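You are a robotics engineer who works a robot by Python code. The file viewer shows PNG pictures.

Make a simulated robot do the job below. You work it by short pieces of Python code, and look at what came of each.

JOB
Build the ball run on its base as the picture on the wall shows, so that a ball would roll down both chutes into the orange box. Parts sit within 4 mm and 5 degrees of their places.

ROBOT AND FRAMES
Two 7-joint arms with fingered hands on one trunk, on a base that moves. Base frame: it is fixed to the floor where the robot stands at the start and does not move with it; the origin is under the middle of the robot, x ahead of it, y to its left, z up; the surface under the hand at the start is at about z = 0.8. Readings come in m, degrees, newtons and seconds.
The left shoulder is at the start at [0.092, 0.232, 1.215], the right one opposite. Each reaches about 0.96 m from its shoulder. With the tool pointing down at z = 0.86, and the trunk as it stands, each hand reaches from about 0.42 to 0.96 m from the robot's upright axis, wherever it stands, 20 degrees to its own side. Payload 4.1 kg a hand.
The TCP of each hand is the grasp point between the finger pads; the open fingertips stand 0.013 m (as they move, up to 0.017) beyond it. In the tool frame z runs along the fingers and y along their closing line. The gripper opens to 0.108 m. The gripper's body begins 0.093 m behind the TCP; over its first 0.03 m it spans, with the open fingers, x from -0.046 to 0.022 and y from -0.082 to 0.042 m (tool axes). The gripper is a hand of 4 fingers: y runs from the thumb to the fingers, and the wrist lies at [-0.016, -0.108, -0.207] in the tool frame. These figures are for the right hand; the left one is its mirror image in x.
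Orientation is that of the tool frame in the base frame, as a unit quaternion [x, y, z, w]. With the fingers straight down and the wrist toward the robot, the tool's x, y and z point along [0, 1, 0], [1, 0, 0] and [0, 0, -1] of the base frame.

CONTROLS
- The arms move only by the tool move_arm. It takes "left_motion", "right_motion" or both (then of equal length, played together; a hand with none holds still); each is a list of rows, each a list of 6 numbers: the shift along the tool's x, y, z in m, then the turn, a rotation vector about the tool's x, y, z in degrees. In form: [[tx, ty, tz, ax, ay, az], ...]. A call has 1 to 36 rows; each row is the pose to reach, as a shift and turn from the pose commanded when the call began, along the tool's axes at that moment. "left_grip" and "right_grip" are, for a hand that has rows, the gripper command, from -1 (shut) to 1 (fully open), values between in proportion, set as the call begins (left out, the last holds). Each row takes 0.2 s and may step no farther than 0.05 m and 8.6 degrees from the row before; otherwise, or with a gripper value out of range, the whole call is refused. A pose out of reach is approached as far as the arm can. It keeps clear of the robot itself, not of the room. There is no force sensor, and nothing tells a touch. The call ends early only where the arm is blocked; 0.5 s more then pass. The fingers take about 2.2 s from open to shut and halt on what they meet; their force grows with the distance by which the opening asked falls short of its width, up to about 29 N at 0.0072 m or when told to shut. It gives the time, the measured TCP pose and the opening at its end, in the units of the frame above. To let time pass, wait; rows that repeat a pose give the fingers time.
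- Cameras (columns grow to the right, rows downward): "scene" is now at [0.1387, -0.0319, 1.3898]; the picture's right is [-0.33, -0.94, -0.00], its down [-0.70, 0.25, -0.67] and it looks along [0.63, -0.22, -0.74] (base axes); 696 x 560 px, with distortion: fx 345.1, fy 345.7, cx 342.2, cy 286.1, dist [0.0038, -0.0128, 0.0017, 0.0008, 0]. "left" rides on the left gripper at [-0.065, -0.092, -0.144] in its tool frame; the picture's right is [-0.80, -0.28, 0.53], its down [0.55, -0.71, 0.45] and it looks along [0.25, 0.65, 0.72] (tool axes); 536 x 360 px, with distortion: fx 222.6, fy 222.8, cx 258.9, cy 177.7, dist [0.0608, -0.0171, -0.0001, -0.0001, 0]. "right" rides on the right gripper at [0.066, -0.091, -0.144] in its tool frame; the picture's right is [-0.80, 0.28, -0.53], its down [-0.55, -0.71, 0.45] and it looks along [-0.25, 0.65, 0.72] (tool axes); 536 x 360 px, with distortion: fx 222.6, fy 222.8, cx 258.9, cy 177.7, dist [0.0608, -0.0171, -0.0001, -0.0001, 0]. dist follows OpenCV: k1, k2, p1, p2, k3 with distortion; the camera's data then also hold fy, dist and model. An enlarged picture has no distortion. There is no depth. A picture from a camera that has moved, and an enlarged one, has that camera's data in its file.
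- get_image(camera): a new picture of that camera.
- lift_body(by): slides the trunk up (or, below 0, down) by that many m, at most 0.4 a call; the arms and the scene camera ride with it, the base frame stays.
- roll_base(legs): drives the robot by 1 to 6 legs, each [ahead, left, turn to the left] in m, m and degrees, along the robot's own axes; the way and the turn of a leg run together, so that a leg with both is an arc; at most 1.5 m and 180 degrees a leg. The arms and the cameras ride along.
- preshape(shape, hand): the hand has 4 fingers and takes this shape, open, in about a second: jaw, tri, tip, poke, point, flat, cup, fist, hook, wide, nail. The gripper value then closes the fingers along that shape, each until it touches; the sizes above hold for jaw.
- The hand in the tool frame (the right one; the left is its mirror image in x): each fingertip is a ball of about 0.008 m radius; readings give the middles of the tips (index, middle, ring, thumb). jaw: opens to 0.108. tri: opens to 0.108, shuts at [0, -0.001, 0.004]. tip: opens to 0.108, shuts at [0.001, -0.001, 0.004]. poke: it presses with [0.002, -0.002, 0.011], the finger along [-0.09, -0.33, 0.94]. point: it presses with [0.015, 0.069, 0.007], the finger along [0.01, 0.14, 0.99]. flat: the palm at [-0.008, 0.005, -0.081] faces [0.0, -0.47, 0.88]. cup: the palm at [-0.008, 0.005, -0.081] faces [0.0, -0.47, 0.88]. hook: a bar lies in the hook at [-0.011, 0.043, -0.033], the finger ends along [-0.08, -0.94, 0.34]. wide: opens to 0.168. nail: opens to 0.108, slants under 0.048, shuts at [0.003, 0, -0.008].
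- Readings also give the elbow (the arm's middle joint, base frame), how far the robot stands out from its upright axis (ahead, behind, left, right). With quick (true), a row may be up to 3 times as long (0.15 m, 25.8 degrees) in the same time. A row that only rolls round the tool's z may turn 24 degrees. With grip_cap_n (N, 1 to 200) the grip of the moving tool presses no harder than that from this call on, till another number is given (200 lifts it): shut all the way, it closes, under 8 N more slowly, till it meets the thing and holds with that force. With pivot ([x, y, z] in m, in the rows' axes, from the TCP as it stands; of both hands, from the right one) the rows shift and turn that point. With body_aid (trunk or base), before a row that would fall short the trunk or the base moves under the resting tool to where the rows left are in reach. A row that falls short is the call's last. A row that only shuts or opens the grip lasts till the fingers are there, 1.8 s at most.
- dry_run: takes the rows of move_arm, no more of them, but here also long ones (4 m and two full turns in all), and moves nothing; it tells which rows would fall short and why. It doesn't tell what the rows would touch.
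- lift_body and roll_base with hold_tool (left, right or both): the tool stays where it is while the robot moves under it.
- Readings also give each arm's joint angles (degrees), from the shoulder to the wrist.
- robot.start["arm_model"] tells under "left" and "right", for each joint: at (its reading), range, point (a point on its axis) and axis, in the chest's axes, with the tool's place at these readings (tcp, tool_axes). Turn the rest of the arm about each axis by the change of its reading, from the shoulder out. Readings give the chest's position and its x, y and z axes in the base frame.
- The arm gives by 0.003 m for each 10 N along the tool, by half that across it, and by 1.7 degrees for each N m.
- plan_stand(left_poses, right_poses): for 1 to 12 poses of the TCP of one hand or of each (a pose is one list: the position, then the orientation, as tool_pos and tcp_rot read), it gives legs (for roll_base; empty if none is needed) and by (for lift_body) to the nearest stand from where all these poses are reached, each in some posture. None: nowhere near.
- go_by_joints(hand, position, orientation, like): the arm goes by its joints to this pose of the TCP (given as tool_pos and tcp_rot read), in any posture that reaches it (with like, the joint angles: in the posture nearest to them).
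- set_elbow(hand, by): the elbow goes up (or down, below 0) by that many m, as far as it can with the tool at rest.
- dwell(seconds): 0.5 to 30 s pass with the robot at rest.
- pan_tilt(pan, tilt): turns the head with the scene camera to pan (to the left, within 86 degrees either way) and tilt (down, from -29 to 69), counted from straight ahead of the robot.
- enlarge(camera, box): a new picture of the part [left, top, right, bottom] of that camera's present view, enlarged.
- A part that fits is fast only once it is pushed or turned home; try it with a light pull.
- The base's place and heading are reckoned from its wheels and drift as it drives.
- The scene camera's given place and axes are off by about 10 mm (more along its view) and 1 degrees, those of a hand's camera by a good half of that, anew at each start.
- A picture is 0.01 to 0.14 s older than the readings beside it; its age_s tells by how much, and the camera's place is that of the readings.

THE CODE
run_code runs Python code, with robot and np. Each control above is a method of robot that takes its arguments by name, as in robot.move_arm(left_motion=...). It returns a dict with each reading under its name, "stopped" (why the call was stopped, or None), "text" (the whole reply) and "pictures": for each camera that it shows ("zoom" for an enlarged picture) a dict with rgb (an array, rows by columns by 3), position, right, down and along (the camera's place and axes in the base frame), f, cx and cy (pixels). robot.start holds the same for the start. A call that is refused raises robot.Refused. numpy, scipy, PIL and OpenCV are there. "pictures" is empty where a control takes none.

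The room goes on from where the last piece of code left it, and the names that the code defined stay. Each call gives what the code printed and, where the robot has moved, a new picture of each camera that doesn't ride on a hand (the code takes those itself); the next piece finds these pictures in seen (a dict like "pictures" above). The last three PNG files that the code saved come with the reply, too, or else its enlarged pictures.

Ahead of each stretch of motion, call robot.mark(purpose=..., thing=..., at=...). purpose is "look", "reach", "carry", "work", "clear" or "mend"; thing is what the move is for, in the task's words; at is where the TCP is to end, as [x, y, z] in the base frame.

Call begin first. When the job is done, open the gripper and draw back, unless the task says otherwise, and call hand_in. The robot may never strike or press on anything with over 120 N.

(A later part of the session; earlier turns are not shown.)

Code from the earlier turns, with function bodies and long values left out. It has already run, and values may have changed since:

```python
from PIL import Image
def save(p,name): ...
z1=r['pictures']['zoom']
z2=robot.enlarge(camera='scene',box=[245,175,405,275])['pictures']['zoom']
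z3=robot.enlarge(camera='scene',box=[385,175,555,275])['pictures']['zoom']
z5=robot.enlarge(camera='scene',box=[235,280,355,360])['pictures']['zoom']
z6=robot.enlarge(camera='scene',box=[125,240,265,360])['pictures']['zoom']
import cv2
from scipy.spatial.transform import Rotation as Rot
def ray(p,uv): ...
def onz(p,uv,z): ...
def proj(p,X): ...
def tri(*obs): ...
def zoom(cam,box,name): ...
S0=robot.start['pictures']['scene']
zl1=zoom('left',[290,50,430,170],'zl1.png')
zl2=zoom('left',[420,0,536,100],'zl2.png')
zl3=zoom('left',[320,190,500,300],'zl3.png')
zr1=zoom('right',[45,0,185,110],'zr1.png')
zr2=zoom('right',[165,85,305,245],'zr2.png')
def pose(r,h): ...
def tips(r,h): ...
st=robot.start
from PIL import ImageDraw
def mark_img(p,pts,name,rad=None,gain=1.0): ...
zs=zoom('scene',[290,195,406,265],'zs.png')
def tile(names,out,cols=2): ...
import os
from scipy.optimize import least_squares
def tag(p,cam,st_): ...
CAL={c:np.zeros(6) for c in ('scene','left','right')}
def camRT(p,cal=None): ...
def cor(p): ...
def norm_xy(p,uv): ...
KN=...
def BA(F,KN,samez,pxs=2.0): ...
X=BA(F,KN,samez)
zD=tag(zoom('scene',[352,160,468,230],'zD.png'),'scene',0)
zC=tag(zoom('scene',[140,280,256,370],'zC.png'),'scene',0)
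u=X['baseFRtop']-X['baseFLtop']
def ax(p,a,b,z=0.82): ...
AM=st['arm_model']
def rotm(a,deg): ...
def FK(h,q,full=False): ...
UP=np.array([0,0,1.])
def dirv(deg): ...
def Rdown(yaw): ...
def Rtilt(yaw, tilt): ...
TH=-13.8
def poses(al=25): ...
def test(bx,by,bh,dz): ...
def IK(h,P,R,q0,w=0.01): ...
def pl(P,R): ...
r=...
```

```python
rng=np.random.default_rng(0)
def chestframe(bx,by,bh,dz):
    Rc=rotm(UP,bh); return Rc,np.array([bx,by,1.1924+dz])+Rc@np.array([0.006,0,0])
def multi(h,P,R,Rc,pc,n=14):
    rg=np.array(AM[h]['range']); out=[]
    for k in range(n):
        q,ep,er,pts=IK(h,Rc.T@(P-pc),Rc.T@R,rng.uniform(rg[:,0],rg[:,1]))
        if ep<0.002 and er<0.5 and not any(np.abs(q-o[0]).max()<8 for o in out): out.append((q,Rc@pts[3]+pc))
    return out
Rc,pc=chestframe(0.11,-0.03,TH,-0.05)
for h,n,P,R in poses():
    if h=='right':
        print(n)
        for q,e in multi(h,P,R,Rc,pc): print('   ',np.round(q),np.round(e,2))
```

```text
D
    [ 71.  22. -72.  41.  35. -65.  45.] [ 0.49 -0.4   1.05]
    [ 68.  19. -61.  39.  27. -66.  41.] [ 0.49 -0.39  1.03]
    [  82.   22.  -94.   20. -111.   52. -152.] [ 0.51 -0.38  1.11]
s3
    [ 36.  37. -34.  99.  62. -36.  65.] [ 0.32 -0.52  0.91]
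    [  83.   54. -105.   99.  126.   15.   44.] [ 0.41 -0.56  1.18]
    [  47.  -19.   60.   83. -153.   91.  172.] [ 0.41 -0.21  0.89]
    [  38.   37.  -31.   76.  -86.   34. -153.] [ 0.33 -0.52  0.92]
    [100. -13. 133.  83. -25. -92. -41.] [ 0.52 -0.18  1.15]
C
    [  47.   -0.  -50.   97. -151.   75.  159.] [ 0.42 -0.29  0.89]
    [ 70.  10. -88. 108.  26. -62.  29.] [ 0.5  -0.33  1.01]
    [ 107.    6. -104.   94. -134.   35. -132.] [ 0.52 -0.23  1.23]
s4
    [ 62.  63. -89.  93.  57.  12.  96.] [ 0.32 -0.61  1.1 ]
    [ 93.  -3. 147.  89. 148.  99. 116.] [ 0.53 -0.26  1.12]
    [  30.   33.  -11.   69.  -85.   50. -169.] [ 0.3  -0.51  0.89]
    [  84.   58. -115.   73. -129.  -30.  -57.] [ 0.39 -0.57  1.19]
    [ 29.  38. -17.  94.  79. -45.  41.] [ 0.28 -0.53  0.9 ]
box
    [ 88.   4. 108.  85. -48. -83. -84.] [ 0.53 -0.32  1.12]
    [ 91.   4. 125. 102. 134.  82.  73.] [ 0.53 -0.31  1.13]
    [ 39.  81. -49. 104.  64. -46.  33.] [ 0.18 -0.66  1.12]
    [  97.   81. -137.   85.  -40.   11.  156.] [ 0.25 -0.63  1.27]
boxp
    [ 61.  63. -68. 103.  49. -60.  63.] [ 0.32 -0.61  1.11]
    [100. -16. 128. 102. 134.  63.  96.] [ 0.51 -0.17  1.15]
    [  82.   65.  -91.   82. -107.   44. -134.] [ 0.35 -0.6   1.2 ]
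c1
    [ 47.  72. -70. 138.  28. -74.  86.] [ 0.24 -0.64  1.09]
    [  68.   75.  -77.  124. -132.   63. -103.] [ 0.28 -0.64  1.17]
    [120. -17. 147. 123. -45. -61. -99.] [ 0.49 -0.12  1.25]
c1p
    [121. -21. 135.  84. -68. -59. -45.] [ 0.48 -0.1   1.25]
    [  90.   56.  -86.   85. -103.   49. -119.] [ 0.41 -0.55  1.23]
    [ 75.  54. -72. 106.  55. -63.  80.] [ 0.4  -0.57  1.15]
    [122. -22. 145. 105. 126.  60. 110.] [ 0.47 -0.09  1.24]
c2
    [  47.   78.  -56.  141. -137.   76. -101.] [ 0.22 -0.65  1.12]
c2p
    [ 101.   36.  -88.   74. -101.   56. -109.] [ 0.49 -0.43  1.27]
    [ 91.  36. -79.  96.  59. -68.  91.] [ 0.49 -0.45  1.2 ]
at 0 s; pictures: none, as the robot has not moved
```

```python
def test(bx,by,bh,dz,al=25):
    Rc,pc=chestframe(bx,by,bh,dz)
    q={'left':AM['left']['at'],'right':[75,45,-80,90,50,-60,60]}
    for h,n,P,R in poses(al):
        q[h],ep,er,pts=IK(h,Rc.T@(P-pc),Rc.T@R,q[h])
        print(h,n,np.round(q[h]),round(ep,4),round(er,1),'elbow',np.round(Rc@pts[3]+pc,2))
for a in ((0.11,-0.03,TH,0),(0.095,-0.04,TH,0)):
    print(a); test(*a)
# the wall picture, rectified
src=np.float32([[29,66],[653,56],[578,466],[91,490]])
n=dirv(TH)
def onplane(p,uv,n,d):
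    o,r=ray(p,uv); return o+r*(d-o@n)/(r@n)
zp=tag(zoom('scene',[262,75,422,165],'zp.png'),'scene',0)
Lf=dirv(TH+90)
for uv in src: 
    w=onplane(cor(z1),uv,n,1.075); print(w@Lf,w[2])
ty=np.arange(0.16,-0.30,-0.0004); zz=np.arange(1.09,0.88,-0.0004)
G=np.array([[n*1.075+Lf*a+UP*b for a in ty] for b in zz]).reshape(-1,3)
uv=proj(cor(zp),G).reshape(len(zz),len(ty),2).astype(np.float32)
Image.fromarray(cv2.remap(zp['rgb'],uv[...,0],uv[...,1],cv2.INTER_CUBIC)).save('zp.png')
```

```text
(0.11, -0.03, -13.8, 0)
right D [ 70.  17. -81.  31.  41. -56.  48.] 0.0004 0.0 elbow [ 0.49 -0.37  1.08]
right s3 [ 35.  36. -37.  94.  64. -30.  59.] 0.0 0.0 elbow [ 0.32 -0.52  0.95]
right C [ 61.   8. -88. 103.  21. -60.  23.] 0.0001 0.0 elbow [ 0.47 -0.32  1.01]
right s4 [ 27.  34. -15.  89.  81. -46.  33.] 0.0 0.0 elbow [ 0.28 -0.51  0.93]
right box [ 34.  77. -49. 101.  59. -43.  33.] 0.0 0.0 elbow [ 0.19 -0.66  1.13]
right boxp [ 55.  59. -66.  99.  43. -59.  62.] 0.0 0.0 elbow [ 0.32 -0.61  1.12]
right c1 [ 38.  67. -67. 133.  21. -73.  83.] 0.0004 0.0 elbow [ 0.23 -0.63  1.08]
right c1p [ 68.  52. -70. 105.  49. -62.  80.] 0.0 0.0 elbow [ 0.4  -0.56  1.15]
right c2 [  81.   73. -134.  144.   -1.  -66.  124.] 0.0036 0.3 elbow [ 0.29 -0.63  1.25]
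right c2p [ 84.  34. -78.  96.  52. -68.  92.] 0.0 0.0 elbow [ 0.49 -0.45  1.21]
left B [ 102.   15. -116.  115. -126.   80.  -60.] 0.0001 0.0 elbow [0.61 0.03 1.27]
left s2 [  76.   43. -101.   72. -112.  -18.  -78.] 0.0001 0.0 elbow [0.63 0.25 1.16]
left A [  79.   58.  -99.   95. -137.   58. -112.] 0.0001 0.0 elbow [0.61 0.33 1.22]
left s1 [  79.   52. -109.   73. -122.  -27.  -64.] 0.0001 0.0 elbow [0.62 0.3  1.2 ]
(0.095, -0.04, -13.8, 0)
right D [  76.   13. -105.   23.   64.  -49.   49.] 0.0041 0.5 elbow [ 0.49 -0.35  1.09]
right s3 [ 37.  35. -38.  92.  64. -29.  60.] 0.0 0.0 elbow [ 0.32 -0.52  0.96]
right C [ 63.   7. -88. 100.  23. -58.  23.] 0.0001 0.0 elbow [ 0.46 -0.32  1.02]
right s4 [ 29.  33. -17.  86.  80. -45.  33.] 0.0 0.0 elbow [ 0.28 -0.51  0.93]
right box [ 37.  75. -50. 100.  58. -44.  34.] 0.0 0.0 elbow [ 0.18 -0.66  1.13]
right boxp [ 56.  57. -66.  97.  43. -59.  62.] 0.0 0.0 elbow [ 0.32 -0.61  1.11]
right c1 [ 41.  65. -69. 132.  22. -74.  84.] 0.0003 0.0 elbow [ 0.23 -0.64  1.08]
right c1p [ 69.  49. -70. 102.  49. -62.  79.] 0.0 0.0 elbow [ 0.39 -0.56  1.15]
right c2 [  69.   73. -117.  144.    5.  -69.  115.] 0.0028 0.2 elbow [ 0.26 -0.65  1.2 ]
right c2p [ 85.  31. -78.  91.  53. -67.  90.] 0.0 0.0 elbow [ 0.48 -0.44  1.2 ]
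left B [ 101.   18. -116.  115. -127.   80.  -62.] 0.0001 0.0 elbow [0.6  0.04 1.27]
left s2 [  78.   43. -104.   69. -115.  -20.  -72.] 0.0001 0.0 elbow [0.62 0.23 1.17]
left A [  79.   58.  -99.   92. -136.   55. -115.] 0.0001 0.0 elbow [0.59 0.33 1.22]
left s1 [  80.   52. -111.   70. -124.  -30.  -60.] 0.0001 0.0 elbow [0.61 0.29 1.2 ]
0.08761907175896869 1.1751033972728768
-0.3242870813325055 1.1737673836007696
-0.32380518263419705 0.8815046689065409
0.088099104985337 0.8802752900924661
at 0 s; pictures: zp.png
```

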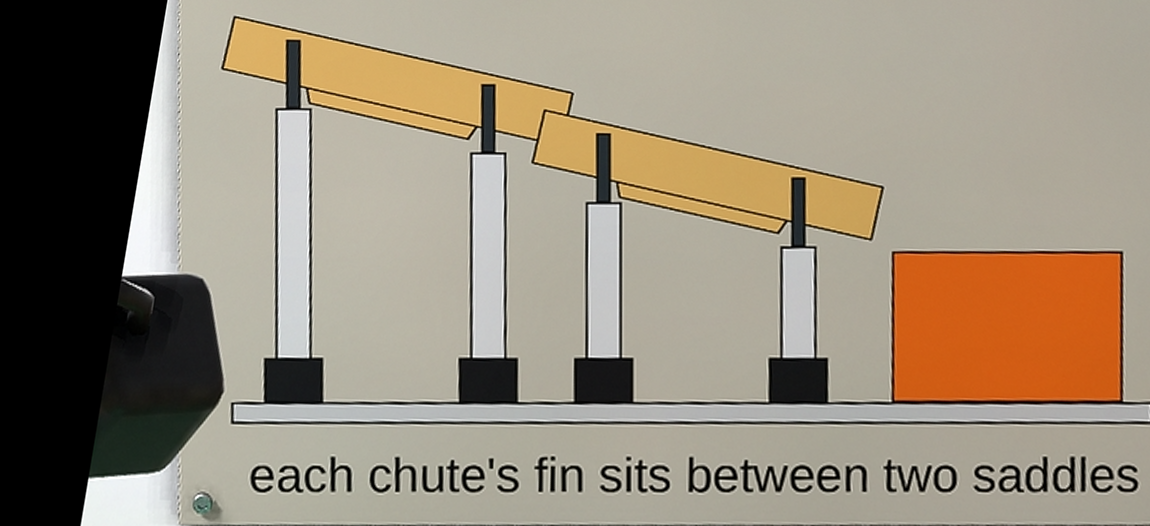

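```python
robot.mark(purpose='reach',thing='third post (behind the base)',at=[0.905,-0.48,0.813])
r=robot.roll_base(legs=[[0.115,-0.02,-13.8]])
print(r['text'])
robot.mark(purpose='look',thing='ball run base and parts',at=[float(v) for v in r['right_tool_pos']])
r=robot.pan_tilt(pan=-2,tilt=47)
print(r['text']); cur=r
```

```text
clock: 2.0
left_tool_pos: [0.6537, -0.1713, 1.0768]
left_tcp_rot: [0.786, 0.618, 0.0, -0.002]
left_finger_gap: 0.1076
left_shape: jaw
left_fingertips: [[-0.0089, 0.0604, 0.0034], [0.01, 0.062, 0.0041], [0.0274, 0.0619, -0.0001], [0.007, -0.0615, 0.0025]]
left_joint angles: [94.8, 41.1, -67.8, 107.1, -114.0, 91.4, -95.4]
left_elbow: [0.6297, 0.194, 1.2946]
right_tool_pos: [0.4362, -0.6328, 1.0903]
right_tcp_rot: [0.786, 0.619, 0.0, -0.002]
right_finger_gap: 0.1078
right_shape: jaw
right_fingertips: [[0.0081, 0.0615, 0.0037], [-0.0097, 0.0622, 0.0044], [-0.0282, 0.0619, 0.0], [-0.0069, -0.0608, 0.0025]]
right_joint angles: [3.8, 146.9, -44.9, 127.1, 26.7, 7.7, 100.9]
right_elbow: [0.0737, -0.505, 1.5003]
trunk travel left (down, up): [-0.699, 0.241]
robot x, y, heading: [0.1087, -0.0321, -13.8]
stands out: [0.643, 0.289, 0.402, 0.584]
chest position: [0.1128, -0.0351, 1.1914]
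chest axes: [[0.972, -0.2348, -0.0028], [0.2348, 0.972, 0.0013], [0.0024, -0.0019, 1.0]]
head pan, tilt: [-19.5, 47.7]
clock: 3.2
left_tool_pos: [0.6542, -0.1717, 1.0764]
left_tcp_rot: [0.786, 0.618, 0.0, -0.002]
left_finger_gap: 0.1076
left_shape: jaw
left_fingertips: [[-0.0089, 0.0604, 0.0034], [0.01, 0.062, 0.0041], [0.0274, 0.0619, -0.0001], [0.007, -0.0615, 0.0025]]
left_joint angles: [94.8, 41.1, -67.9, 107.0, -114.0, 91.4, -95.4]
left_elbow: [0.6297, 0.194, 1.2946]
right_tool_pos: [0.4357, -0.6327, 1.0894]
right_tcp_rot: [0.786, 0.619, 0.0, -0.002]
right_finger_gap: 0.1078
right_shape: jaw
right_fingertips: [[0.0081, 0.0615, 0.0037], [-0.0097, 0.0622, 0.0044], [-0.0282, 0.0619, 0.0], [-0.0069, -0.0608, 0.0025]]
right_joint angles: [3.7, 146.9, -44.8, 127.0, 26.8, 7.7, 100.9]
right_elbow: [0.0748, -0.5063, 1.5017]
trunk travel left (down, up): [-0.699, 0.241]
robot x, y, heading: [0.1086, -0.032, -13.8]
stands out: [0.644, 0.289, 0.401, 0.584]
chest position: [0.1131, -0.0353, 1.1914]
chest axes: [[0.9721, -0.2347, -0.0032], [0.2347, 0.9721, 0.0015], [0.0028, -0.0022, 1.0]]
head pan, tilt: [-1.9, 47.0]
at 3 s; pictures: scene
```

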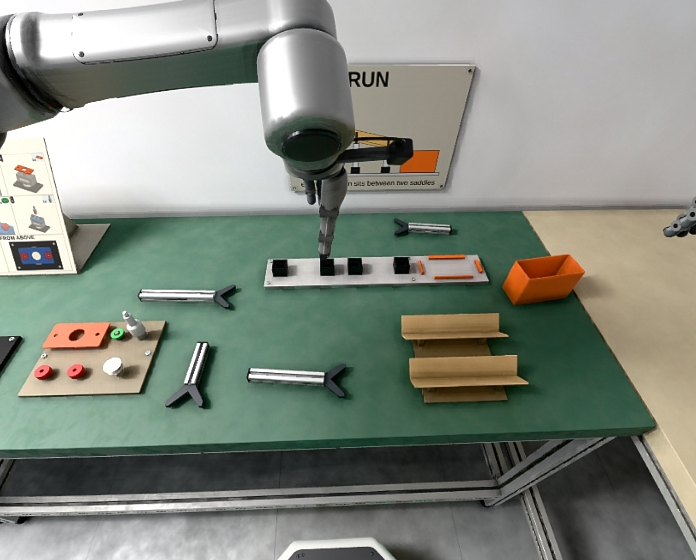

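```python
import time
ST=1; STATE={0:st,1:cur}
def Z(cam,c,name=None,w=None,gamma=1.0):
    W,H=(696,560) if cam=='scene' else (536,360)
    w=w or W/6; h=w*H/W
    x0=min(max(c[0]-w/2,0),W-w); y0=min(max(c[1]-h/2,0),H-h)
    p=tag(robot.enlarge(camera=cam,box=[int(round(x0)),int(round(y0)),int(round(x0+w)),int(round(y0+h))])['pictures']['zoom'],cam,ST)
    if name: Image.fromarray((255*(p['rgb']/255.)**gamma).astype(np.uint8)).save(name)
    return p
def G(cam,name=None):
    p=tag(robot.get_image(camera=cam)['pictures'][cam],cam,ST)
    if name: save(p,name)
    return p
S1=G('scene'); L1=G('left','L1.png'); R1=G('right','R1.png')
tile(['L1.png','R1.png'],'t.png'); os.remove('L1.png'); os.remove('R1.png')
a1=Z('scene',(315,270),'a1.png',gamma=0.6); a2=Z('scene',(437,255),'a2.png',gamma=0.6)
```

```text
at 3 s; pictures: t.png, a1.png, a2.png
```

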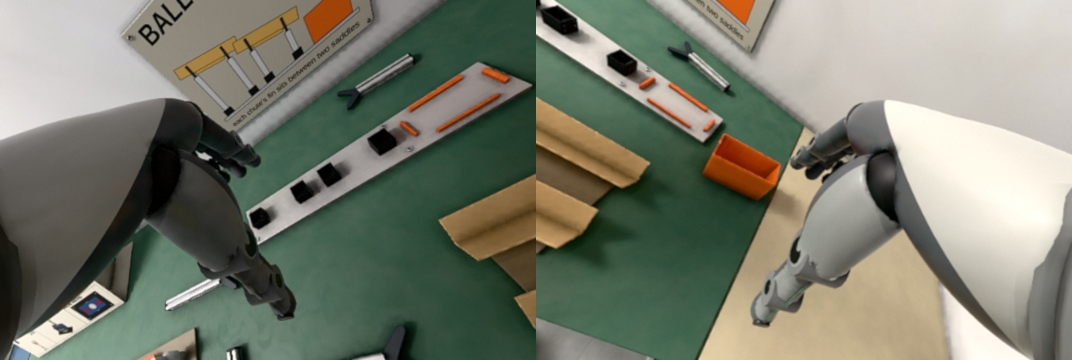

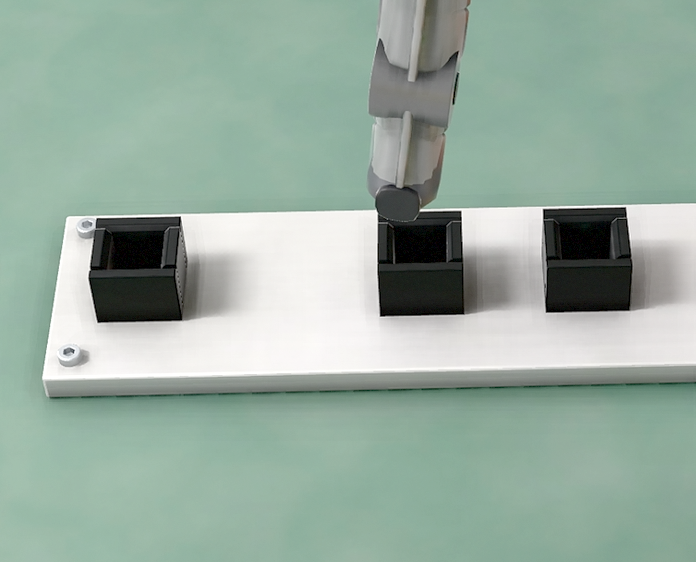

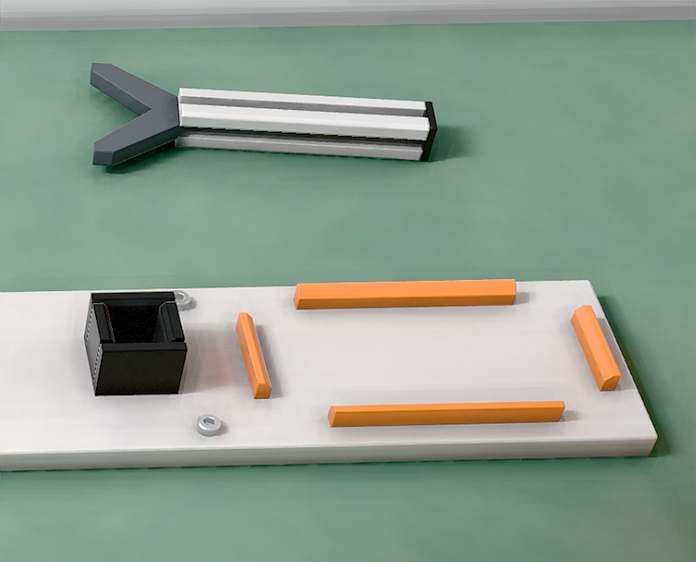

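```python
b1=Z('left',(292,200),'b1.png',w=110,gamma=0.6); b2=Z('left',(390,135),'b2.png',gamma=0.6); b3=Z('left',(378,82),'b3.png',w=96,gamma=0.6); b4=Z('left',(490,88),'b4.png',gamma=0.6)
tile(['b1.png','b2.png','b3.png','b4.png'],'t.png')
b5=Z('right',(44,30),'b5.png',gamma=0.6); b6=Z('right',(100,72),'b6.png',gamma=0.6); b7=Z('right',(165,70),'b7.png',gamma=0.6); b8=Z('right',(200,155),'b8.png',w=140)
tile(['b5.png','b6.png','b7.png','b8.png'],'t2.png')
for i in range(1,9): os.remove(f'b{i}.png')
print([b['rgb'].shape for b in (b1,b2,b3,b4,b5,b6,b7,b8)])
```

```text
[(357, 536, 3), (357, 536, 3), (357, 536, 3), (357, 536, 3), (357, 536, 3), (357, 536, 3), (357, 536, 3), (357, 536, 3)]
at 3 s; pictures: t.png, t2.png
```

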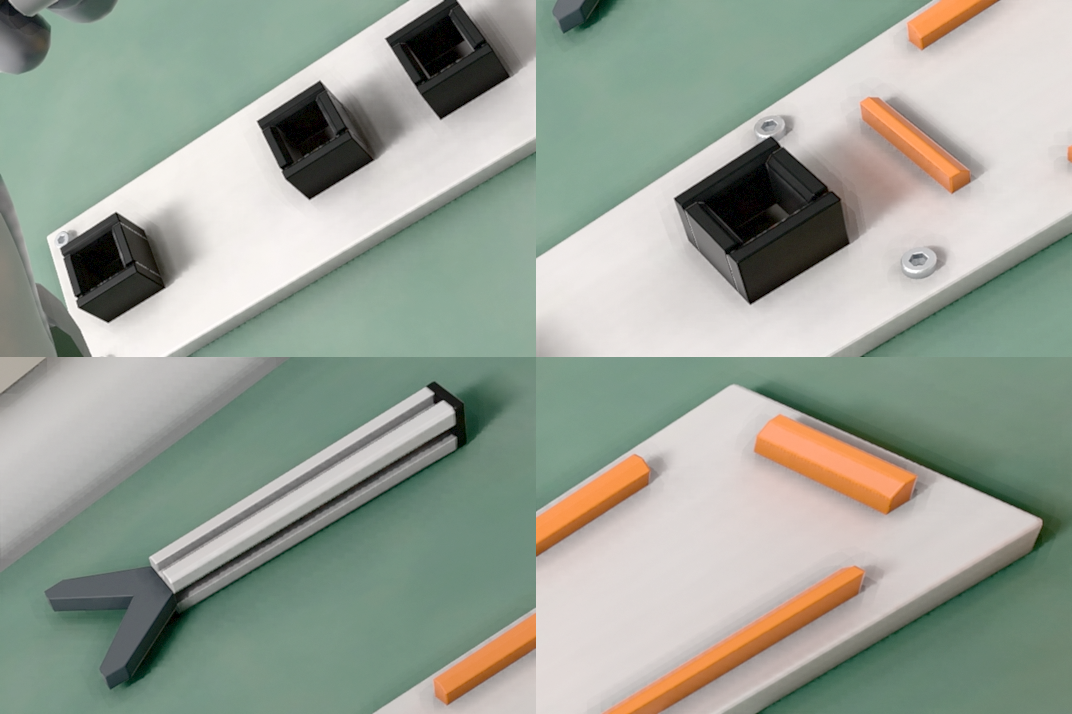

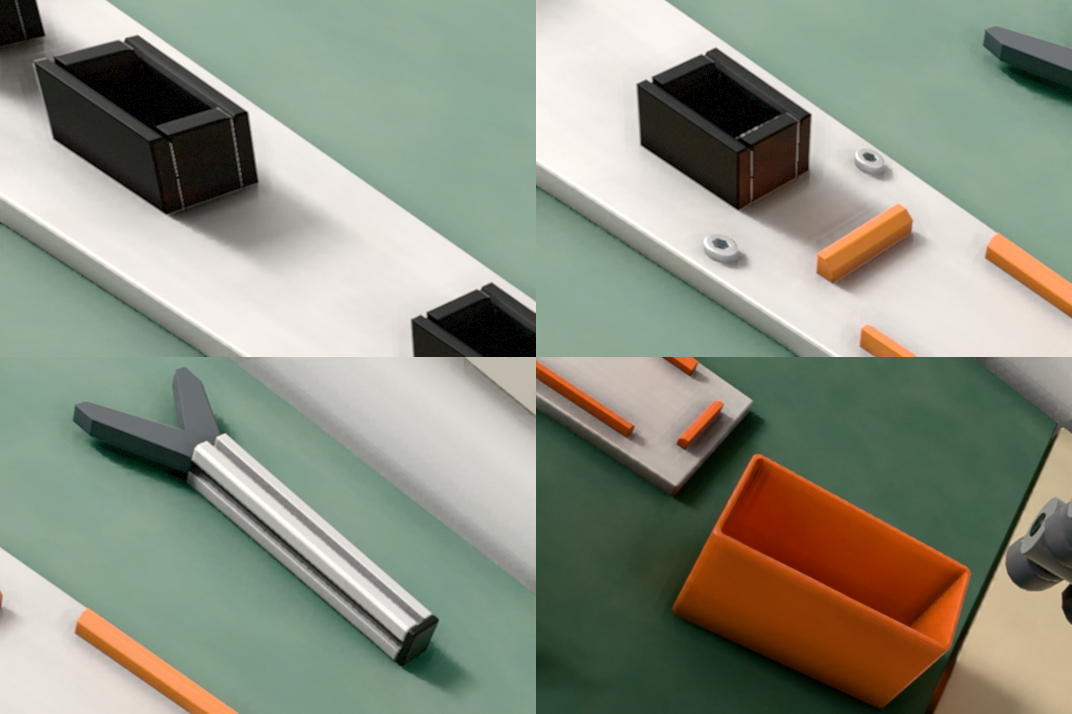

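```python
def loc(p,uvs,z,o,d):
    d=d/np.linalg.norm(d); n=np.cross(UP,d)
    for uv in uvs:
        w=onz(cor(p),uv,z)-o; print(uv,round(w@n*1000,1),round(w@d*1000,1))
o=(onz(cor(zC),(298,323),0.82)+onz(cor(zC),(360,321),0.82))/2
f=(onz(cor(zC),(353,117),0.82)+onz(cor(zC),(408,115),0.82))/2
print(np.linalg.norm(o-f)); loc(zC,[(298,323),(360,321),(353,117),(408,115)],0.82,o,o-f)
loc(zC,[(303,331),(212,412),(205,435),(222,434),(325,361),(389,427),(406,426),(411,403),(364,330)],0.814,o,o-f)
o=(onz(cor(z5),(471,258),0.82)+onz(cor(z5),(471,300),0.82))/2
f=(onz(cor(z5),(76,259),0.82)+onz(cor(z5),(66,301),0.82))/2
print(np.linalg.norm(o-f));loc(z5,[(558,218),(580,217),(580,230),(505,289),(578,351),(578,364),(554,365)],0.814,o,o-f)
```

```text
0.08839677442841694
(298, 323) -10.1 -0.3
(360, 321) 10.1 0.3
(353, 117) -9.7 -88.6
(408, 115) 9.7 -88.2
(303, 331) -10.6 -1.1
(212, 412) -33.1 28.6
(205, 435) -33.2 37.1
(222, 434) -27.9 37.1
(325, 361) -0.8 11.3
(389, 427) 24.9 38.0
(406, 426) 30.3 38.0
(411, 403) 30.3 29.4
(364, 330) 9.6 -0.2
0.14071140178796565
(558, 218) 31.5 30.2
(580, 217) 31.9 38.3
(580, 230) 26.0 38.3
(505, 289) -0.2 11.8
(578, 351) -26.5 37.9
(578, 364) -31.8 37.9
(554, 365) -32.2 29.6
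at 3 s; pictures: none, as the robot has not moved
```

```python
from scipy.spatial import ConvexHull
from scipy.ndimage import map_coordinates, gaussian_filter
CAMS=['scene','left','right']
PAR={}; PRI={}
def addp(n,v,sig=None,mean=None):
    PAR[n]=np.array(v,float)
    if sig is not None: PRI[n]=(np.array(v if mean is None else mean,float),np.array(sig,float)*np.ones(len(v)))
for c in CAMS:
    s=1 if c=='scene' else 0.6
    addp('cal_'+c,CAL[c],np.r_[s*np.array([0.008,0.008,0.012]),[s*np.radians(0.8)]*3],np.zeros(6))
addp('shift0',[0,0,0],[0.004,0.004,0.01])
addp('base',[0.8414,-0.0988,np.radians(-13.9),0.812],[0.05,0.05,0.1,0.01])   # socket 1 centre, heading, plate top
addp('sock',[0.110,0.175,0.285,0.033,0.025],[0.0007,0.0007,0.0007,0.001,0.0005])
addp('plate',[0.035,0.485,0.045],[0.005,0.005,0.002])
addp('tab',[0.012],[0.0005])
addp('len',[0.1655,0.1405,0.088,0.113],0.002)
addp('pA',[0.8585,0.2124,np.radians(-107)],[0.05,0.05,0.2]); addp('pB',[0.5948,0.0016,np.radians(-109.3)],[0.05,0.05,0.2])
addp('pC',[0.6855,0.0803,np.radians(164.5)],[0.05,0.05,0.2]); addp('pD',[0.8749,-0.562,np.radians(69.6)],[0.05,0.05,0.2])
def rv(v):
    a=np.linalg.norm(v)
    if a<1e-12: return np.eye(3)
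    k=v/a; K=np.array([[0,-k[2],k[1]],[k[2],0,-k[0]],[-k[1],k[0],0]]); return np.eye(3)+np.sin(a)*K+(1-np.cos(a))*K@K
def camRT(p,P=None):
    P=PAR if P is None else P
    if '_R' not in p:
        R=np.stack([p['right'],p['down'],p['along']],1).astype(float); U,_,Vt=np.linalg.svd(R); p['_R']=U@Vt
    R=p['_R']; e=P['cal_'+p['cam']]; k=f"j_{p['cam']}{p['st']}"
    if k in P: e=e+P[k]
    t=np.array(p['position'])+R@e[:3]; R=R@rv(e[3:])
    if p['st']==0:
        s=P['shift0']; Rz=rv(np.array([0,0,s[2]])); R=Rz@R; t=Rz@t+np.array([s[0],s[1],0])
    return R,t
def pz(p,X,P=None):
    R,t=camRT(p,P); c=(np.atleast_2d(X)-t)@R; return c[:,:2]/c[:,2:]*p['f']+[p['cx'],p['cy']]
def boxv(x0,x1,y0,y1,z0,z1): return np.array([[x,y,z] for x in (x0,x1) for y in (y0,y1) for z in (z0,z1)])
def baseT(P):
    b=P['base']; return rv(np.array([0,0,b[2]])),np.array([b[0],b[1],b[3]])
def ztab(P): return P['base'][3]-P['tab'][0]
def sock_c(k,P=None):
    P=PAR if P is None else P
    R,t=baseT(P); return t+R@np.array([0,-np.r_[0,P['sock'][:3]][k-1],0])
def o_sock(k):
    def f(P):
        R,t=baseT(P); w=P['sock'][3]/2; return sock_c(k,P)+boxv(-w,w,-w,w,0,P['sock'][4])@R.T
    return f
def o_plate(P):
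    R,t=baseT(P); a,b,w=P['plate']; return t+boxv(-w,w,-b,a,-P['tab'][0],0)@R.T
def lyingT(n,P):
    x,y,a=P['p'+n]; d=np.array([np.cos(a),np.sin(a),0]); return np.stack([UP,np.cross(d,UP),d],1),np.array([x,y,ztab(P)+0.01])
def plen(n,P=None): return (PAR if P is None else P)['len']['ABCD'.index(n)]
def postv(part,L):
    if part=='shaft': return boxv(-.01,.01,-.01,.01,0,L)
    s=1 if part=='p+' else -1
    return np.array([[x,s*y,L+z] for x in (-.004,.004) for y,z in ((0,0),(.010,0),(.032,.0295),(.032,.038),(.026,.038),(0,.012))])
def o_post(n,part,T=None):
    def f(P):
        R,t=lyingT(n,P) if T is None else T(P); return t+postv(part,plen(n,P))@R.T
    return f
OBJ={f's{k}':(o_sock(k),'dark') for k in range(1,5)}; OBJ['plate']=(o_plate,'notgreen')
for n in 'ABCD':
    OBJ[n]=(o_post(n,'shaft'),'notgreen')
    for s in '+-': OBJ[n+s]=(o_post(n,'p'+s),'notgreen')
def feats(p):
    if '_f' not in p:
        I=gaussian_filter(p['rgb'].astype(float),(0.7,0.7,0)); s=I.sum(2)+25
        p['_f']={'green':(I[...,1]-np.maximum(I[...,0],I[...,2]))/s*3,'lum':I.mean(2),'red':(I[...,0]-I[...,2])/s*3,'rg':(I[...,0]-I[...,1])/s*3}
    return p['_f']
def measure(p,name,rad):
    fn,cls=OBJ[name]; V=fn(PAR); R,t=camRT(p)
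    if ((V-t)@R)[:,2].min()<0.02: return []
    uv=pz(p,V); H,W=p['rgb'].shape[:2]; hv=ConvexHull(uv).vertices; F_=feats(p); out=[]
    for i,j in zip(hv,np.roll(hv,-1)):
        a,b=uv[i],uv[j]; l=np.linalg.norm(b-a)
        if l<10: continue
        d=(b-a)/l; n=np.array([d[1],-d[0]]); m=int(min(60,max(3,l/7))); got=[]
        ts=np.arange(-rad-3,rad+3.01,0.5)
        for s in np.linspace(0.5/m+3/l,1-0.5/m-3/l,m):
            q=a+(b-a)*s; pts=q+ts[:,None]*n
            if pts.min()<1 or pts[:,0].max()>W-2 or pts[:,1].max()>H-2: continue
            g=lambda k: map_coordinates(F_[k],[pts[:,1],pts[:,0]],order=1)
            lum=g('lum')
            if cls=='dark': pr=lum; ok=lambda k: lum[k-5]<45 and lum[k+5]>max(60,lum[k-5]+35)
            elif cls=='notgreen': pr=g('green'); ok=lambda k: pr[k-6]<0.07 and pr[k+6]>0.11 and lum[k+6]>45
            elif cls=='warm': pr=-g('rg'); ok=lambda k: pr[k-6]<-0.09 and pr[k+6]>-0.04
            elif cls=='any': pr=None
            if cls=='any':
                I=np.stack([map_coordinates(p['rgb'][...,c].astype(float),[pts[:,1],pts[:,0]],order=1) for c in range(3)],1)
                gr=np.linalg.norm(np.gradient(gaussian_filter(I,(1.5,0)),axis=0),axis=1); ok=lambda k: gr[k]>6
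            else: gr=np.gradient(pr)
            ks=[k for k in range(6,len(ts)-6) if gr[k]>=gr[k-1] and gr[k]>gr[k+1] and ok(k)]
            if not ks: continue
            k=max(ks,key=lambda k:gr[k])
            if cls!='any':   # refine on the colour step itself
                I=np.stack([map_coordinates(p['rgb'][...,c].astype(float),[pts[k-6:k+7,1],pts[k-6:k+7,0]],order=1) for c in range(3)],1)
                g2=np.linalg.norm(np.gradient(I,axis=0),axis=1)**2; off=(g2*ts[k-6:k+7]).sum()/g2.sum()
            else:
                g2=gr[k-3:k+4]**2; off=(g2*ts[k-3:k+4]).sum()/g2.sum()
            got.append(q+off*n)
        if len(got)>=max(2,0.25*min(m,12)): out.append((p,name,i,j,np.array(got)))
    return out
PTS={}   # name -> function of P
POBS=[]  # (pic,uv,function of P,sigma in m)
def eres(M,P):
    r=[]; cv={}; cu={}
    for p,name,i,j,q in M:
        if name not in cv: cv[name]=OBJ[name][0](P)
        k=(id(p),name)
        if k not in cu: cu[k]=pz(p,cv[name],P)
        a,b=cu[k][i],cu[k][j]; d=(b-a)/np.linalg.norm(b-a); r.append((q-a)@np.array([d[1],-d[0]]))
    return r
def solve(M,free,pobs,cov=False):
    sz=[len(PAR[n]) for n in free]; x0=np.concatenate([PAR[n] for n in free])
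    def unpack(x):
        P=dict(PAR); o=0
        for n,s in zip(free,sz): P[n]=x[o:o+s]; o+=s
        return P
    wts=[1/(1.0*np.sqrt(max(1,len(q)/3))) for p,n,i,j,q in M]
    def res(x):
        P=unpack(x); r=[np.sign(e)*np.sqrt(1.5**2*np.log1p((e/1.5)**2))*w for e,w in zip(eres(M,P),wts)]
        for p,uv,fn,sig in pobs:
            Xw=fn(P); R,t=camRT(p,P); zc=((Xw-t)@R)[2]
            r.append((pz(p,Xw,P)[0]-uv)/np.hypot(1.0,sig*p['f']/zc))
        for n in free:
            if n in PRI: r.append((P[n]-PRI[n][0])/PRI[n][1])
        return np.concatenate(r)
    s=least_squares(res,x0,x_scale=0.003,max_nfev=15); PAR.update(unpack(s.x))
    sd=np.sqrt(np.diag(np.linalg.pinv(s.jac.T@s.jac))); o=0
    for n,k in zip(free,sz): SD[n]=sd[o:o+k]; o+=k
SD={}
VIEWS=[]
def addview(p,objs,jit=True):
    k=f"j_{p['cam']}{p['st']}"
    if k not in PAR and jit: addp(k,np.zeros(6),[0.0004]*3+[np.radians(0.06)]*3)
    VIEWS.append((p,objs))
def fit(free=None,rads=(14,6,4),views=None,pobs=None):
    views=VIEWS if views is None else views; pobs=POBS if pobs is None else pobs
    free=list(PAR) if free is None else free
    for rad in rads:
        M=[m for p,objs in views for o in objs for m in measure(p,o,rad)]
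        solve(M,free,pobs)
    e=np.concatenate(eres(M,PAR)); print('edges',len(M),'pts',len(e),'median px',np.median(np.abs(e)).round(2)); return M
def overlay(p,objs,M=(),gamma=0.7):
    im=Image.fromarray((255*(p['rgb']/255.)**gamma).astype(np.uint8)); d=ImageDraw.Draw(im)
    for o in objs:
        uv=pz(p,OBJ[o][0](PAR)); hv=ConvexHull(uv).vertices
        d.line([tuple(uv[k]) for k in list(hv)+[hv[0]]],fill=(255,0,0))
    for m in M:
        if m[0] is p:
            for q in m[4]: d.ellipse([q[0]-1,q[1]-1,q[0]+1,q[1]+1],fill=(0,0,255))
    return im
def show(ims,name='t.png',cols=2):
    w=max(i.width for i in ims); h=max(i.height for i in ims); rows=(len(ims)+cols-1)//cols
    T=Image.new('RGB',(w*min(cols,len(ims)),h*rows))
    for k,i in enumerate(ims): T.paste(i,((k%cols)*w,(k//cols)*h))
    T.save(name)
def post3(n): return [n,n+'+',n+'-']
SK=['s1','s2','s3','s4','plate']
a3=Z('scene',(188,296)); a4=Z('scene',(190,372)); a5=Z('scene',(298,380))
show([overlay(a1,SK),overlay(a2,SK+post3('D')),overlay(b2,SK),overlay(b7,post3('D'))])
```

```text
at 3 s; pictures: t.png
```

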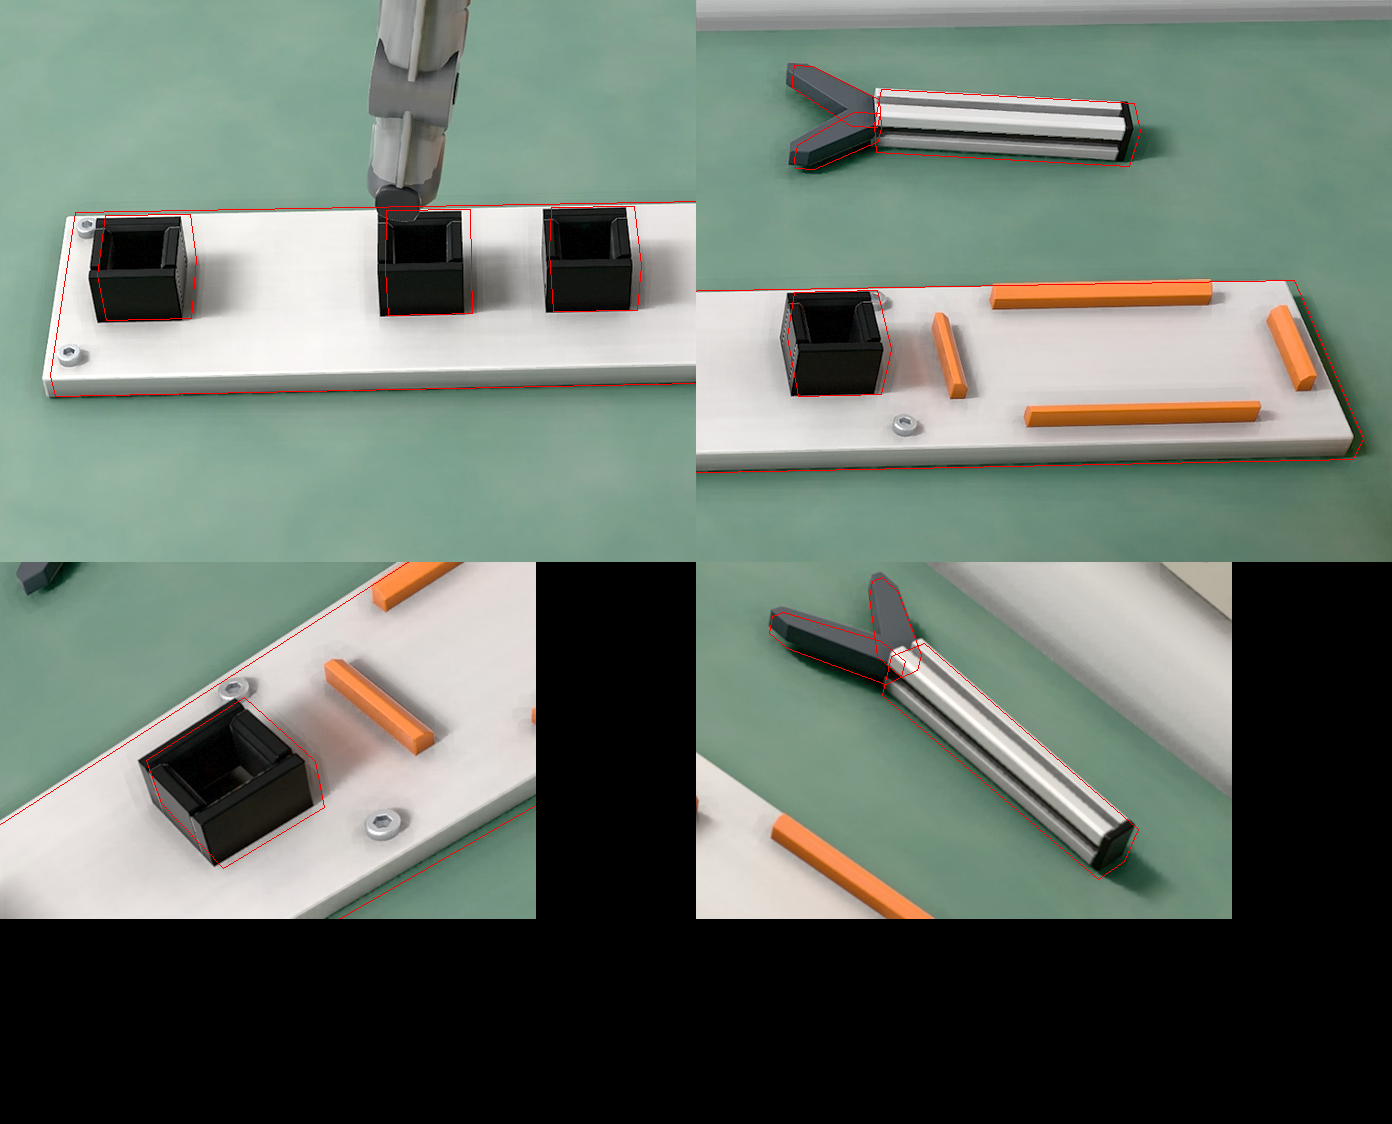

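```python
addp('box',[0.632,-0.648,np.radians(-6)],[0.03,0.03,0.2]); addp('boxd',[0.029,0.065,0.085],[0.002,0.002,0.002])
def boxverts(P):
    w,l,h=P['boxd']; c=0.0012
    return np.vstack([boxv(-w,w,-l+c,l-c,0,h),boxv(-w+c,w-c,-l,l,0,h)])
def o_box(P):
    x,y,a=P['box']; return np.array([x,y,ztab(P)])+boxverts(P)@rv(np.array([0,0,a])).T
OBJ['box']=(o_box,'warm')
a6=Z('scene',(545,280))
VIEWS.clear(); POBS.clear()
for p,o in [(z2,SK+post3('D')),(z3,['plate','D','box']),(zs,SK+post3('D')),(zD,SK+post3('D')),(zC,post3('C')),(z5,post3('B')),(z6,['A']+post3('C')),
 (zl1,SK),(zl2,SK+post3('D')),(zl3,post3('B')),(zr1,SK),(zr2,SK+post3('D')),
 (a1,SK),(a2,SK+post3('D')),(a3,post3('A')),(a4,post3('C')),(a5,post3('B')),(a6,['box']),
 (b1,SK),(b2,SK),(b3,post3('D')+['plate']),(b4,['plate']),(b5,SK),(b6,SK),(b7,post3('D')),(b8,['box','plate'])]: addview(p,o)
addp('screw',[0.035,0.022,-0.313,0.0035],[0.003,0.01,0.01,0.002])
def screw(sx,right):
    def f(P):
        R,t=baseT(P); a,b,c,h=P['screw']; return t+R@np.array([sx*a,c if right else b,h])
    return f
for p,uv,sx,rt in [(z2,(66,372),-1,0),(zl1,(130.5,295),-1,0),(zr1,(113,52),-1,0),(z2,(71,293),1,0),(zl1,(112,232),1,0),(z2,(641,335),-1,1),(zl2,(434,222),-1,1),(zr2,(158,104),-1,1),
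  (a1,(69,352),-1,0),(a1,(87,225),1,0),(a2,(208,422),-1,1),(b2,(382,261),-1,1),(b2,(233,126),1,1),(b6,(184,244),-1,1),(b6,(334,157),1,1)]:
    POBS.append((p,np.array(uv,float),screw(sx,rt),0.0001))
def fixedpt(Xw,st0):
    def f(P):
        if not st0: return Xw
        s=P['shift0']; return rv(np.array([0,0,s[2]]))@Xw+np.array([s[0],s[1],0])
    return f
for p,uv,Xk in KN: POBS.append((p,np.array(uv,float),fixedpt(Xk,True),0.001))
t0=time.time(); M=fit(); print(time.time()-t0)
def report(names=None):
    for n in (names or PAR):
        if n.startswith('j_'): continue
        print(n,PAR[n],'+-',SD.get(n))
report()
show([overlay(a1,SK,M),overlay(a2,SK+post3('D'),M),overlay(b2,SK,M),overlay(b7,post3('D'),M)])
```

```text
edges 310 pts 3161 median px 0.29
86.26127409934998
cal_scene [ 0.0038 -0.009  -0.0021 -0.017   0.0085 -0.0025] +- [0.0012 0.0007 0.0007 0.0013 0.0017 0.0013]
cal_left [-0.0027  0.0045  0.0017 -0.0085 -0.0108 -0.0013] +- [0.0007 0.0006 0.0008 0.0017 0.0016 0.0013]
cal_right [ 0.009   0.0045  0.0063 -0.0079  0.0012 -0.0053] +- [0.0007 0.0007 0.001  0.0017 0.0016 0.0013]
shift0 [-0.0015  0.0006  0.0029] +- [0.0005 0.0007 0.0009]
base [ 0.8415 -0.0945 -0.237   0.8109] +- [0.0009 0.0007 0.0016 0.0008]
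sock [0.1104 0.1757 0.2862 0.0328 0.025 ] +- [0.0002 0.0002 0.0003 0.0001 0.0001]
plate [0.0347 0.4854 0.0443] +- [0.0002 0.0006 0.0001]
tab [0.0121] +- [0.0002]
len [0.1663 0.1414 0.0877 0.1129] +- [0.0004 0.0003 0.0002 0.0002]
pA [ 0.8547  0.2171 -1.8652] +- [0.0013 0.0011 0.0029]
pB [ 0.5937  0.0045 -1.9061] +- [0.0009 0.0007 0.0021]
pC [0.684  0.0832 2.8552] +- [0.001  0.0008 0.0025]
pD [ 0.8784 -0.5598  1.214 ] +- [0.001  0.0009 0.0024]
box [ 0.6343 -0.6462 -0.0924] +- [0.0008 0.0008 0.0041]
boxd [0.0284 0.0648 0.0848] +- [0.0002 0.0002 0.0004]
screw [ 0.0352  0.0247 -0.3112  0.003 ] +- [0.0002 0.0002 0.0004 0.0002]
at 3 s; pictures: t.png
```

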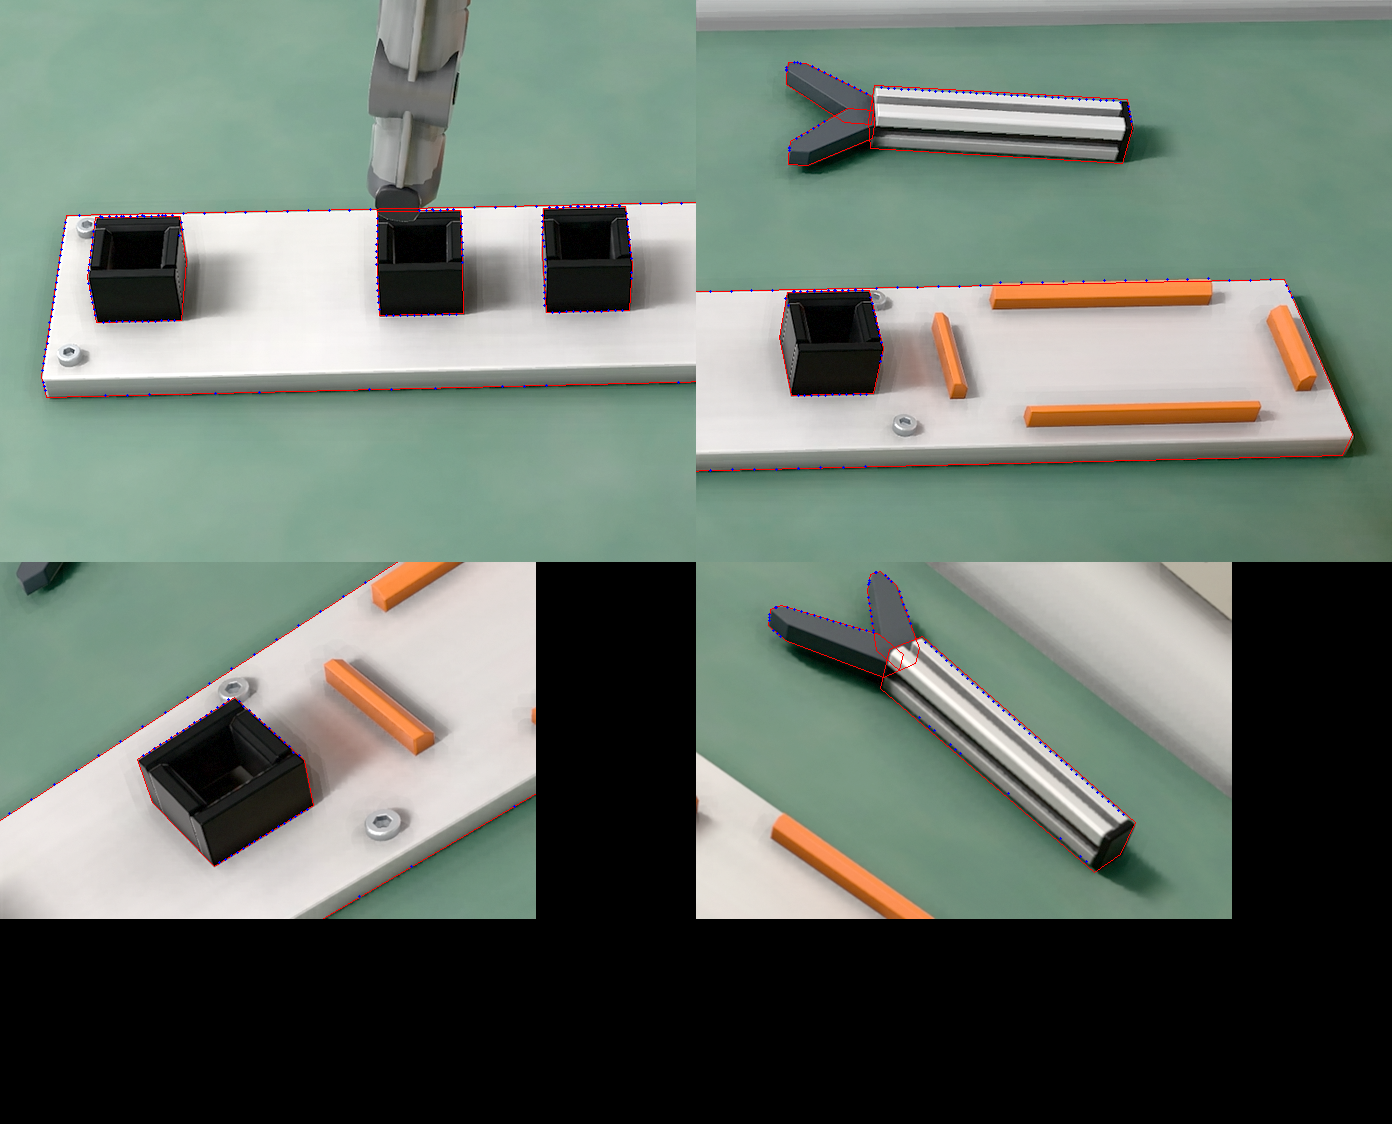

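```python
from scipy.spatial.transform import Slerp
def mkpath(P0,R0,wps,vs=0.04,va=7.0,round_=0.35,n=None):
    """smooth path through waypoints (corners rounded), eased at both ends"""
    Ps=[P0]+[np.array(w[0],float) for w in wps]; Rs=[R0]+[w[1] for w in wps]
    seg=[max(np.linalg.norm(Ps[i+1]-Ps[i])/vs,np.degrees(np.linalg.norm(Rot.from_matrix(Rs[i].T@Rs[i+1]).as_rotvec()))/va,1e-3) for i in range(len(wps))]
    T=np.r_[0,np.cumsum(seg)]; sl=Slerp(T,Rot.from_matrix(np.array(Rs))); PA=np.array(Ps)
    def at(t):
        t=float(np.clip(t,0,T[-1])); pos=lambda t: np.array([np.interp(t,T,PA[:,k]) for k in range(3)])
        p=pos(t); R=sl(t)
        for i in range(1,len(T)-1):
            r=round_*min(seg[i-1],seg[i])
            if abs(t-T[i])<r:
                s=(t-T[i]+r)/(2*r); p=(1-s)**2*pos(T[i]-r)+2*s*(1-s)*PA[i]+s*s*pos(T[i]+r)
                Ri=Rot.from_matrix(Rs[i]); a=(Ri.inv()*sl(T[i]-r)).as_rotvec(); b=(Ri.inv()*sl(T[i]+r)).as_rotvec()
                R=Ri*Rot.from_rotvec((1-s)**2*a+s*s*b)
        return p,R.as_matrix()
    n=n or max(2,int(np.ceil(T[-1]+1.2)))
    w=np.ones(n)
    if n>=4: w[0]=0.55; w[-1]=0.4; w[-2]=0.8
    return [at(t) for t in np.cumsum(w)/w.sum()*T[-1]]
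def torows(P0,R0,path):
    return [[float(v) for v in np.r_[R0.T@(p-P0),np.degrees(Rot.from_matrix(R0.T@R).as_rotvec())]] for p,R in path]
def g4(op): return float(op/0.054-1)
def brief(r,hs=('left','right')):
    print('t',r['clock'],'stopped',r['stopped'])
    for h in hs: print(h,r[h+'_tool_pos'],r[h+'_tcp_rot'],'gap',r[h+'_finger_gap'],'q',r[h+'_joint angles'],'elb',r[h+'_elbow'],'\n   tips',r[h+'_fingertips'])
def upd(r):
    global cur,ST
    cur=r; ST+=1; STATE[ST]=r; return r
def go(h,wps,grip=None,dry=False,cap=None,**kw):
    P0,R0=pose(cur,h); rows=torows(P0,R0,mkpath(P0,R0,wps,**kw)); a={h+'_motion':rows}
    if dry: print(robot.dry_run(**a)['text']); return
    if grip is not None: a[h+'_grip']=grip
    if cap is not None: a['grip_cap_n']=cap
    r=upd(robot.move_arm(**a)); brief(r,[h]); P,R=pose(r,h)
    extra=[l for l in r['text'].split('\n') if l.split(':')[0] not in r]
    print('rows',len(rows),'miss mm',np.round((P-wps[-1][0])*1000,1),'deg',np.round(np.degrees(Rot.from_matrix(R@wps[-1][1].T).as_rotvec()),2),extra)
    return r
def dry(h,wps):
    P0,R0=pose(cur,h); print(robot.dry_run(**{h+'_motion':torows(P0,R0,wps)})['text'])
def heading(): return np.degrees(PAR['base'][2])
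def grasp_pose(n,h,s,al,hz):
    R,t=lyingT(n,PAR); d=R[:,2]; a=np.degrees(PAR['p'+n][2]); P=t+d*s; P[2]=ztab(PAR)+hz
    return (P,Rtilt(a+90,al)) if h=='left' else (P,Rtilt(a-90,-al))
Pg,Rg=grasp_pose('B','left',0.10,18,0.016); print(Pg)
Rp=Rtilt(heading(),-72)
PgA,RgA=grasp_pose('A','left',0.115,18,0.016)
dry('left',[(Pg+UP*0.08,Rg),(Pg,Rg),(Pg+UP*0.08,Rg),(sock_c(2)+UP*0.15,Rp),(sock_c(2)+UP*0.10,Rp)])
dry('left',[(sock_c(2)+UP*0.10,Rp),(PgA+UP*0.1,RgA),(PgA,RgA),(sock_c(1)+UP*0.16,Rp),(sock_c(1)+UP*0.115,Rp)])
```

```text
[ 0.5608 -0.0899  0.8149]
every row is in reach
left fingertips at the last pose, as now bent (base frame): [[0.873, -0.221, 0.92], [0.876, -0.216, 0.902], [0.878, -0.206, 0.886], [0.756, -0.186, 0.905]]
every row is in reach
left fingertips at the last pose, as now bent (base frame): [[0.899, -0.114, 0.935], [0.901, -0.108, 0.917], [0.903, -0.099, 0.901], [0.782, -0.078, 0.92]]
at 3 s; pictures: scene
```

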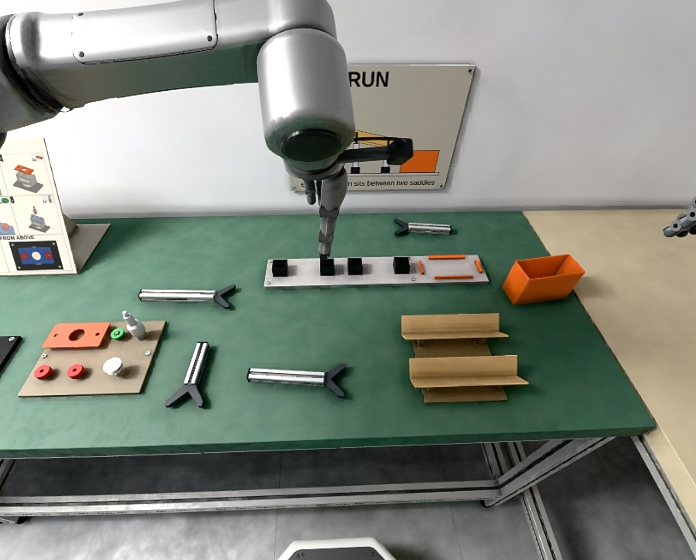

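```python
robot.mark(purpose='reach',thing='second post (140 mm)',at=Pg.tolist())
r=upd(robot.preshape(shape='tri',hand='left')); brief(r,['left'])
go('left',[(Pg+UP*0.12,Rg),(Pg+UP*0.045,Rg)],grip=g4(0.042))
Lp=G('left','L.png')
```

```text
t 4.1 stopped None
left [0.6553, -0.1709, 1.0761] [0.785, 0.619, 0.0, -0.002] gap 0.1056 q [94.8, 41.1, -67.9, 107.0, -114.0, 91.4, -95.4] elb [0.6297, 0.194, 1.2946] 
   tips [[-0.0096, 0.0609, 0.0038], [0.01, 0.062, 0.0041], [0.0269, -0.0082, -0.0575], [0.007, -0.0615, 0.0025]]
t 6.7 stopped None
left [0.56, -0.0904, 0.8616] [0.806, 0.571, 0.127, -0.089] gap 0.0423 q [85.7, 28.9, -93.0, 122.5, -133.3, 99.4, -77.5] elb [0.636, 0.136, 1.2031] 
   tips [[-0.0083, 0.029, 0.0047], [0.01, 0.0293, 0.0042], [0.0269, -0.0084, -0.0596], [0.0015, -0.029, 0.0029]]
rows 8 miss mm [-0.8 -0.5  1.7] deg [-0.18 -0.03 -0.17] []
at 7 s; pictures: scene, L.png
```

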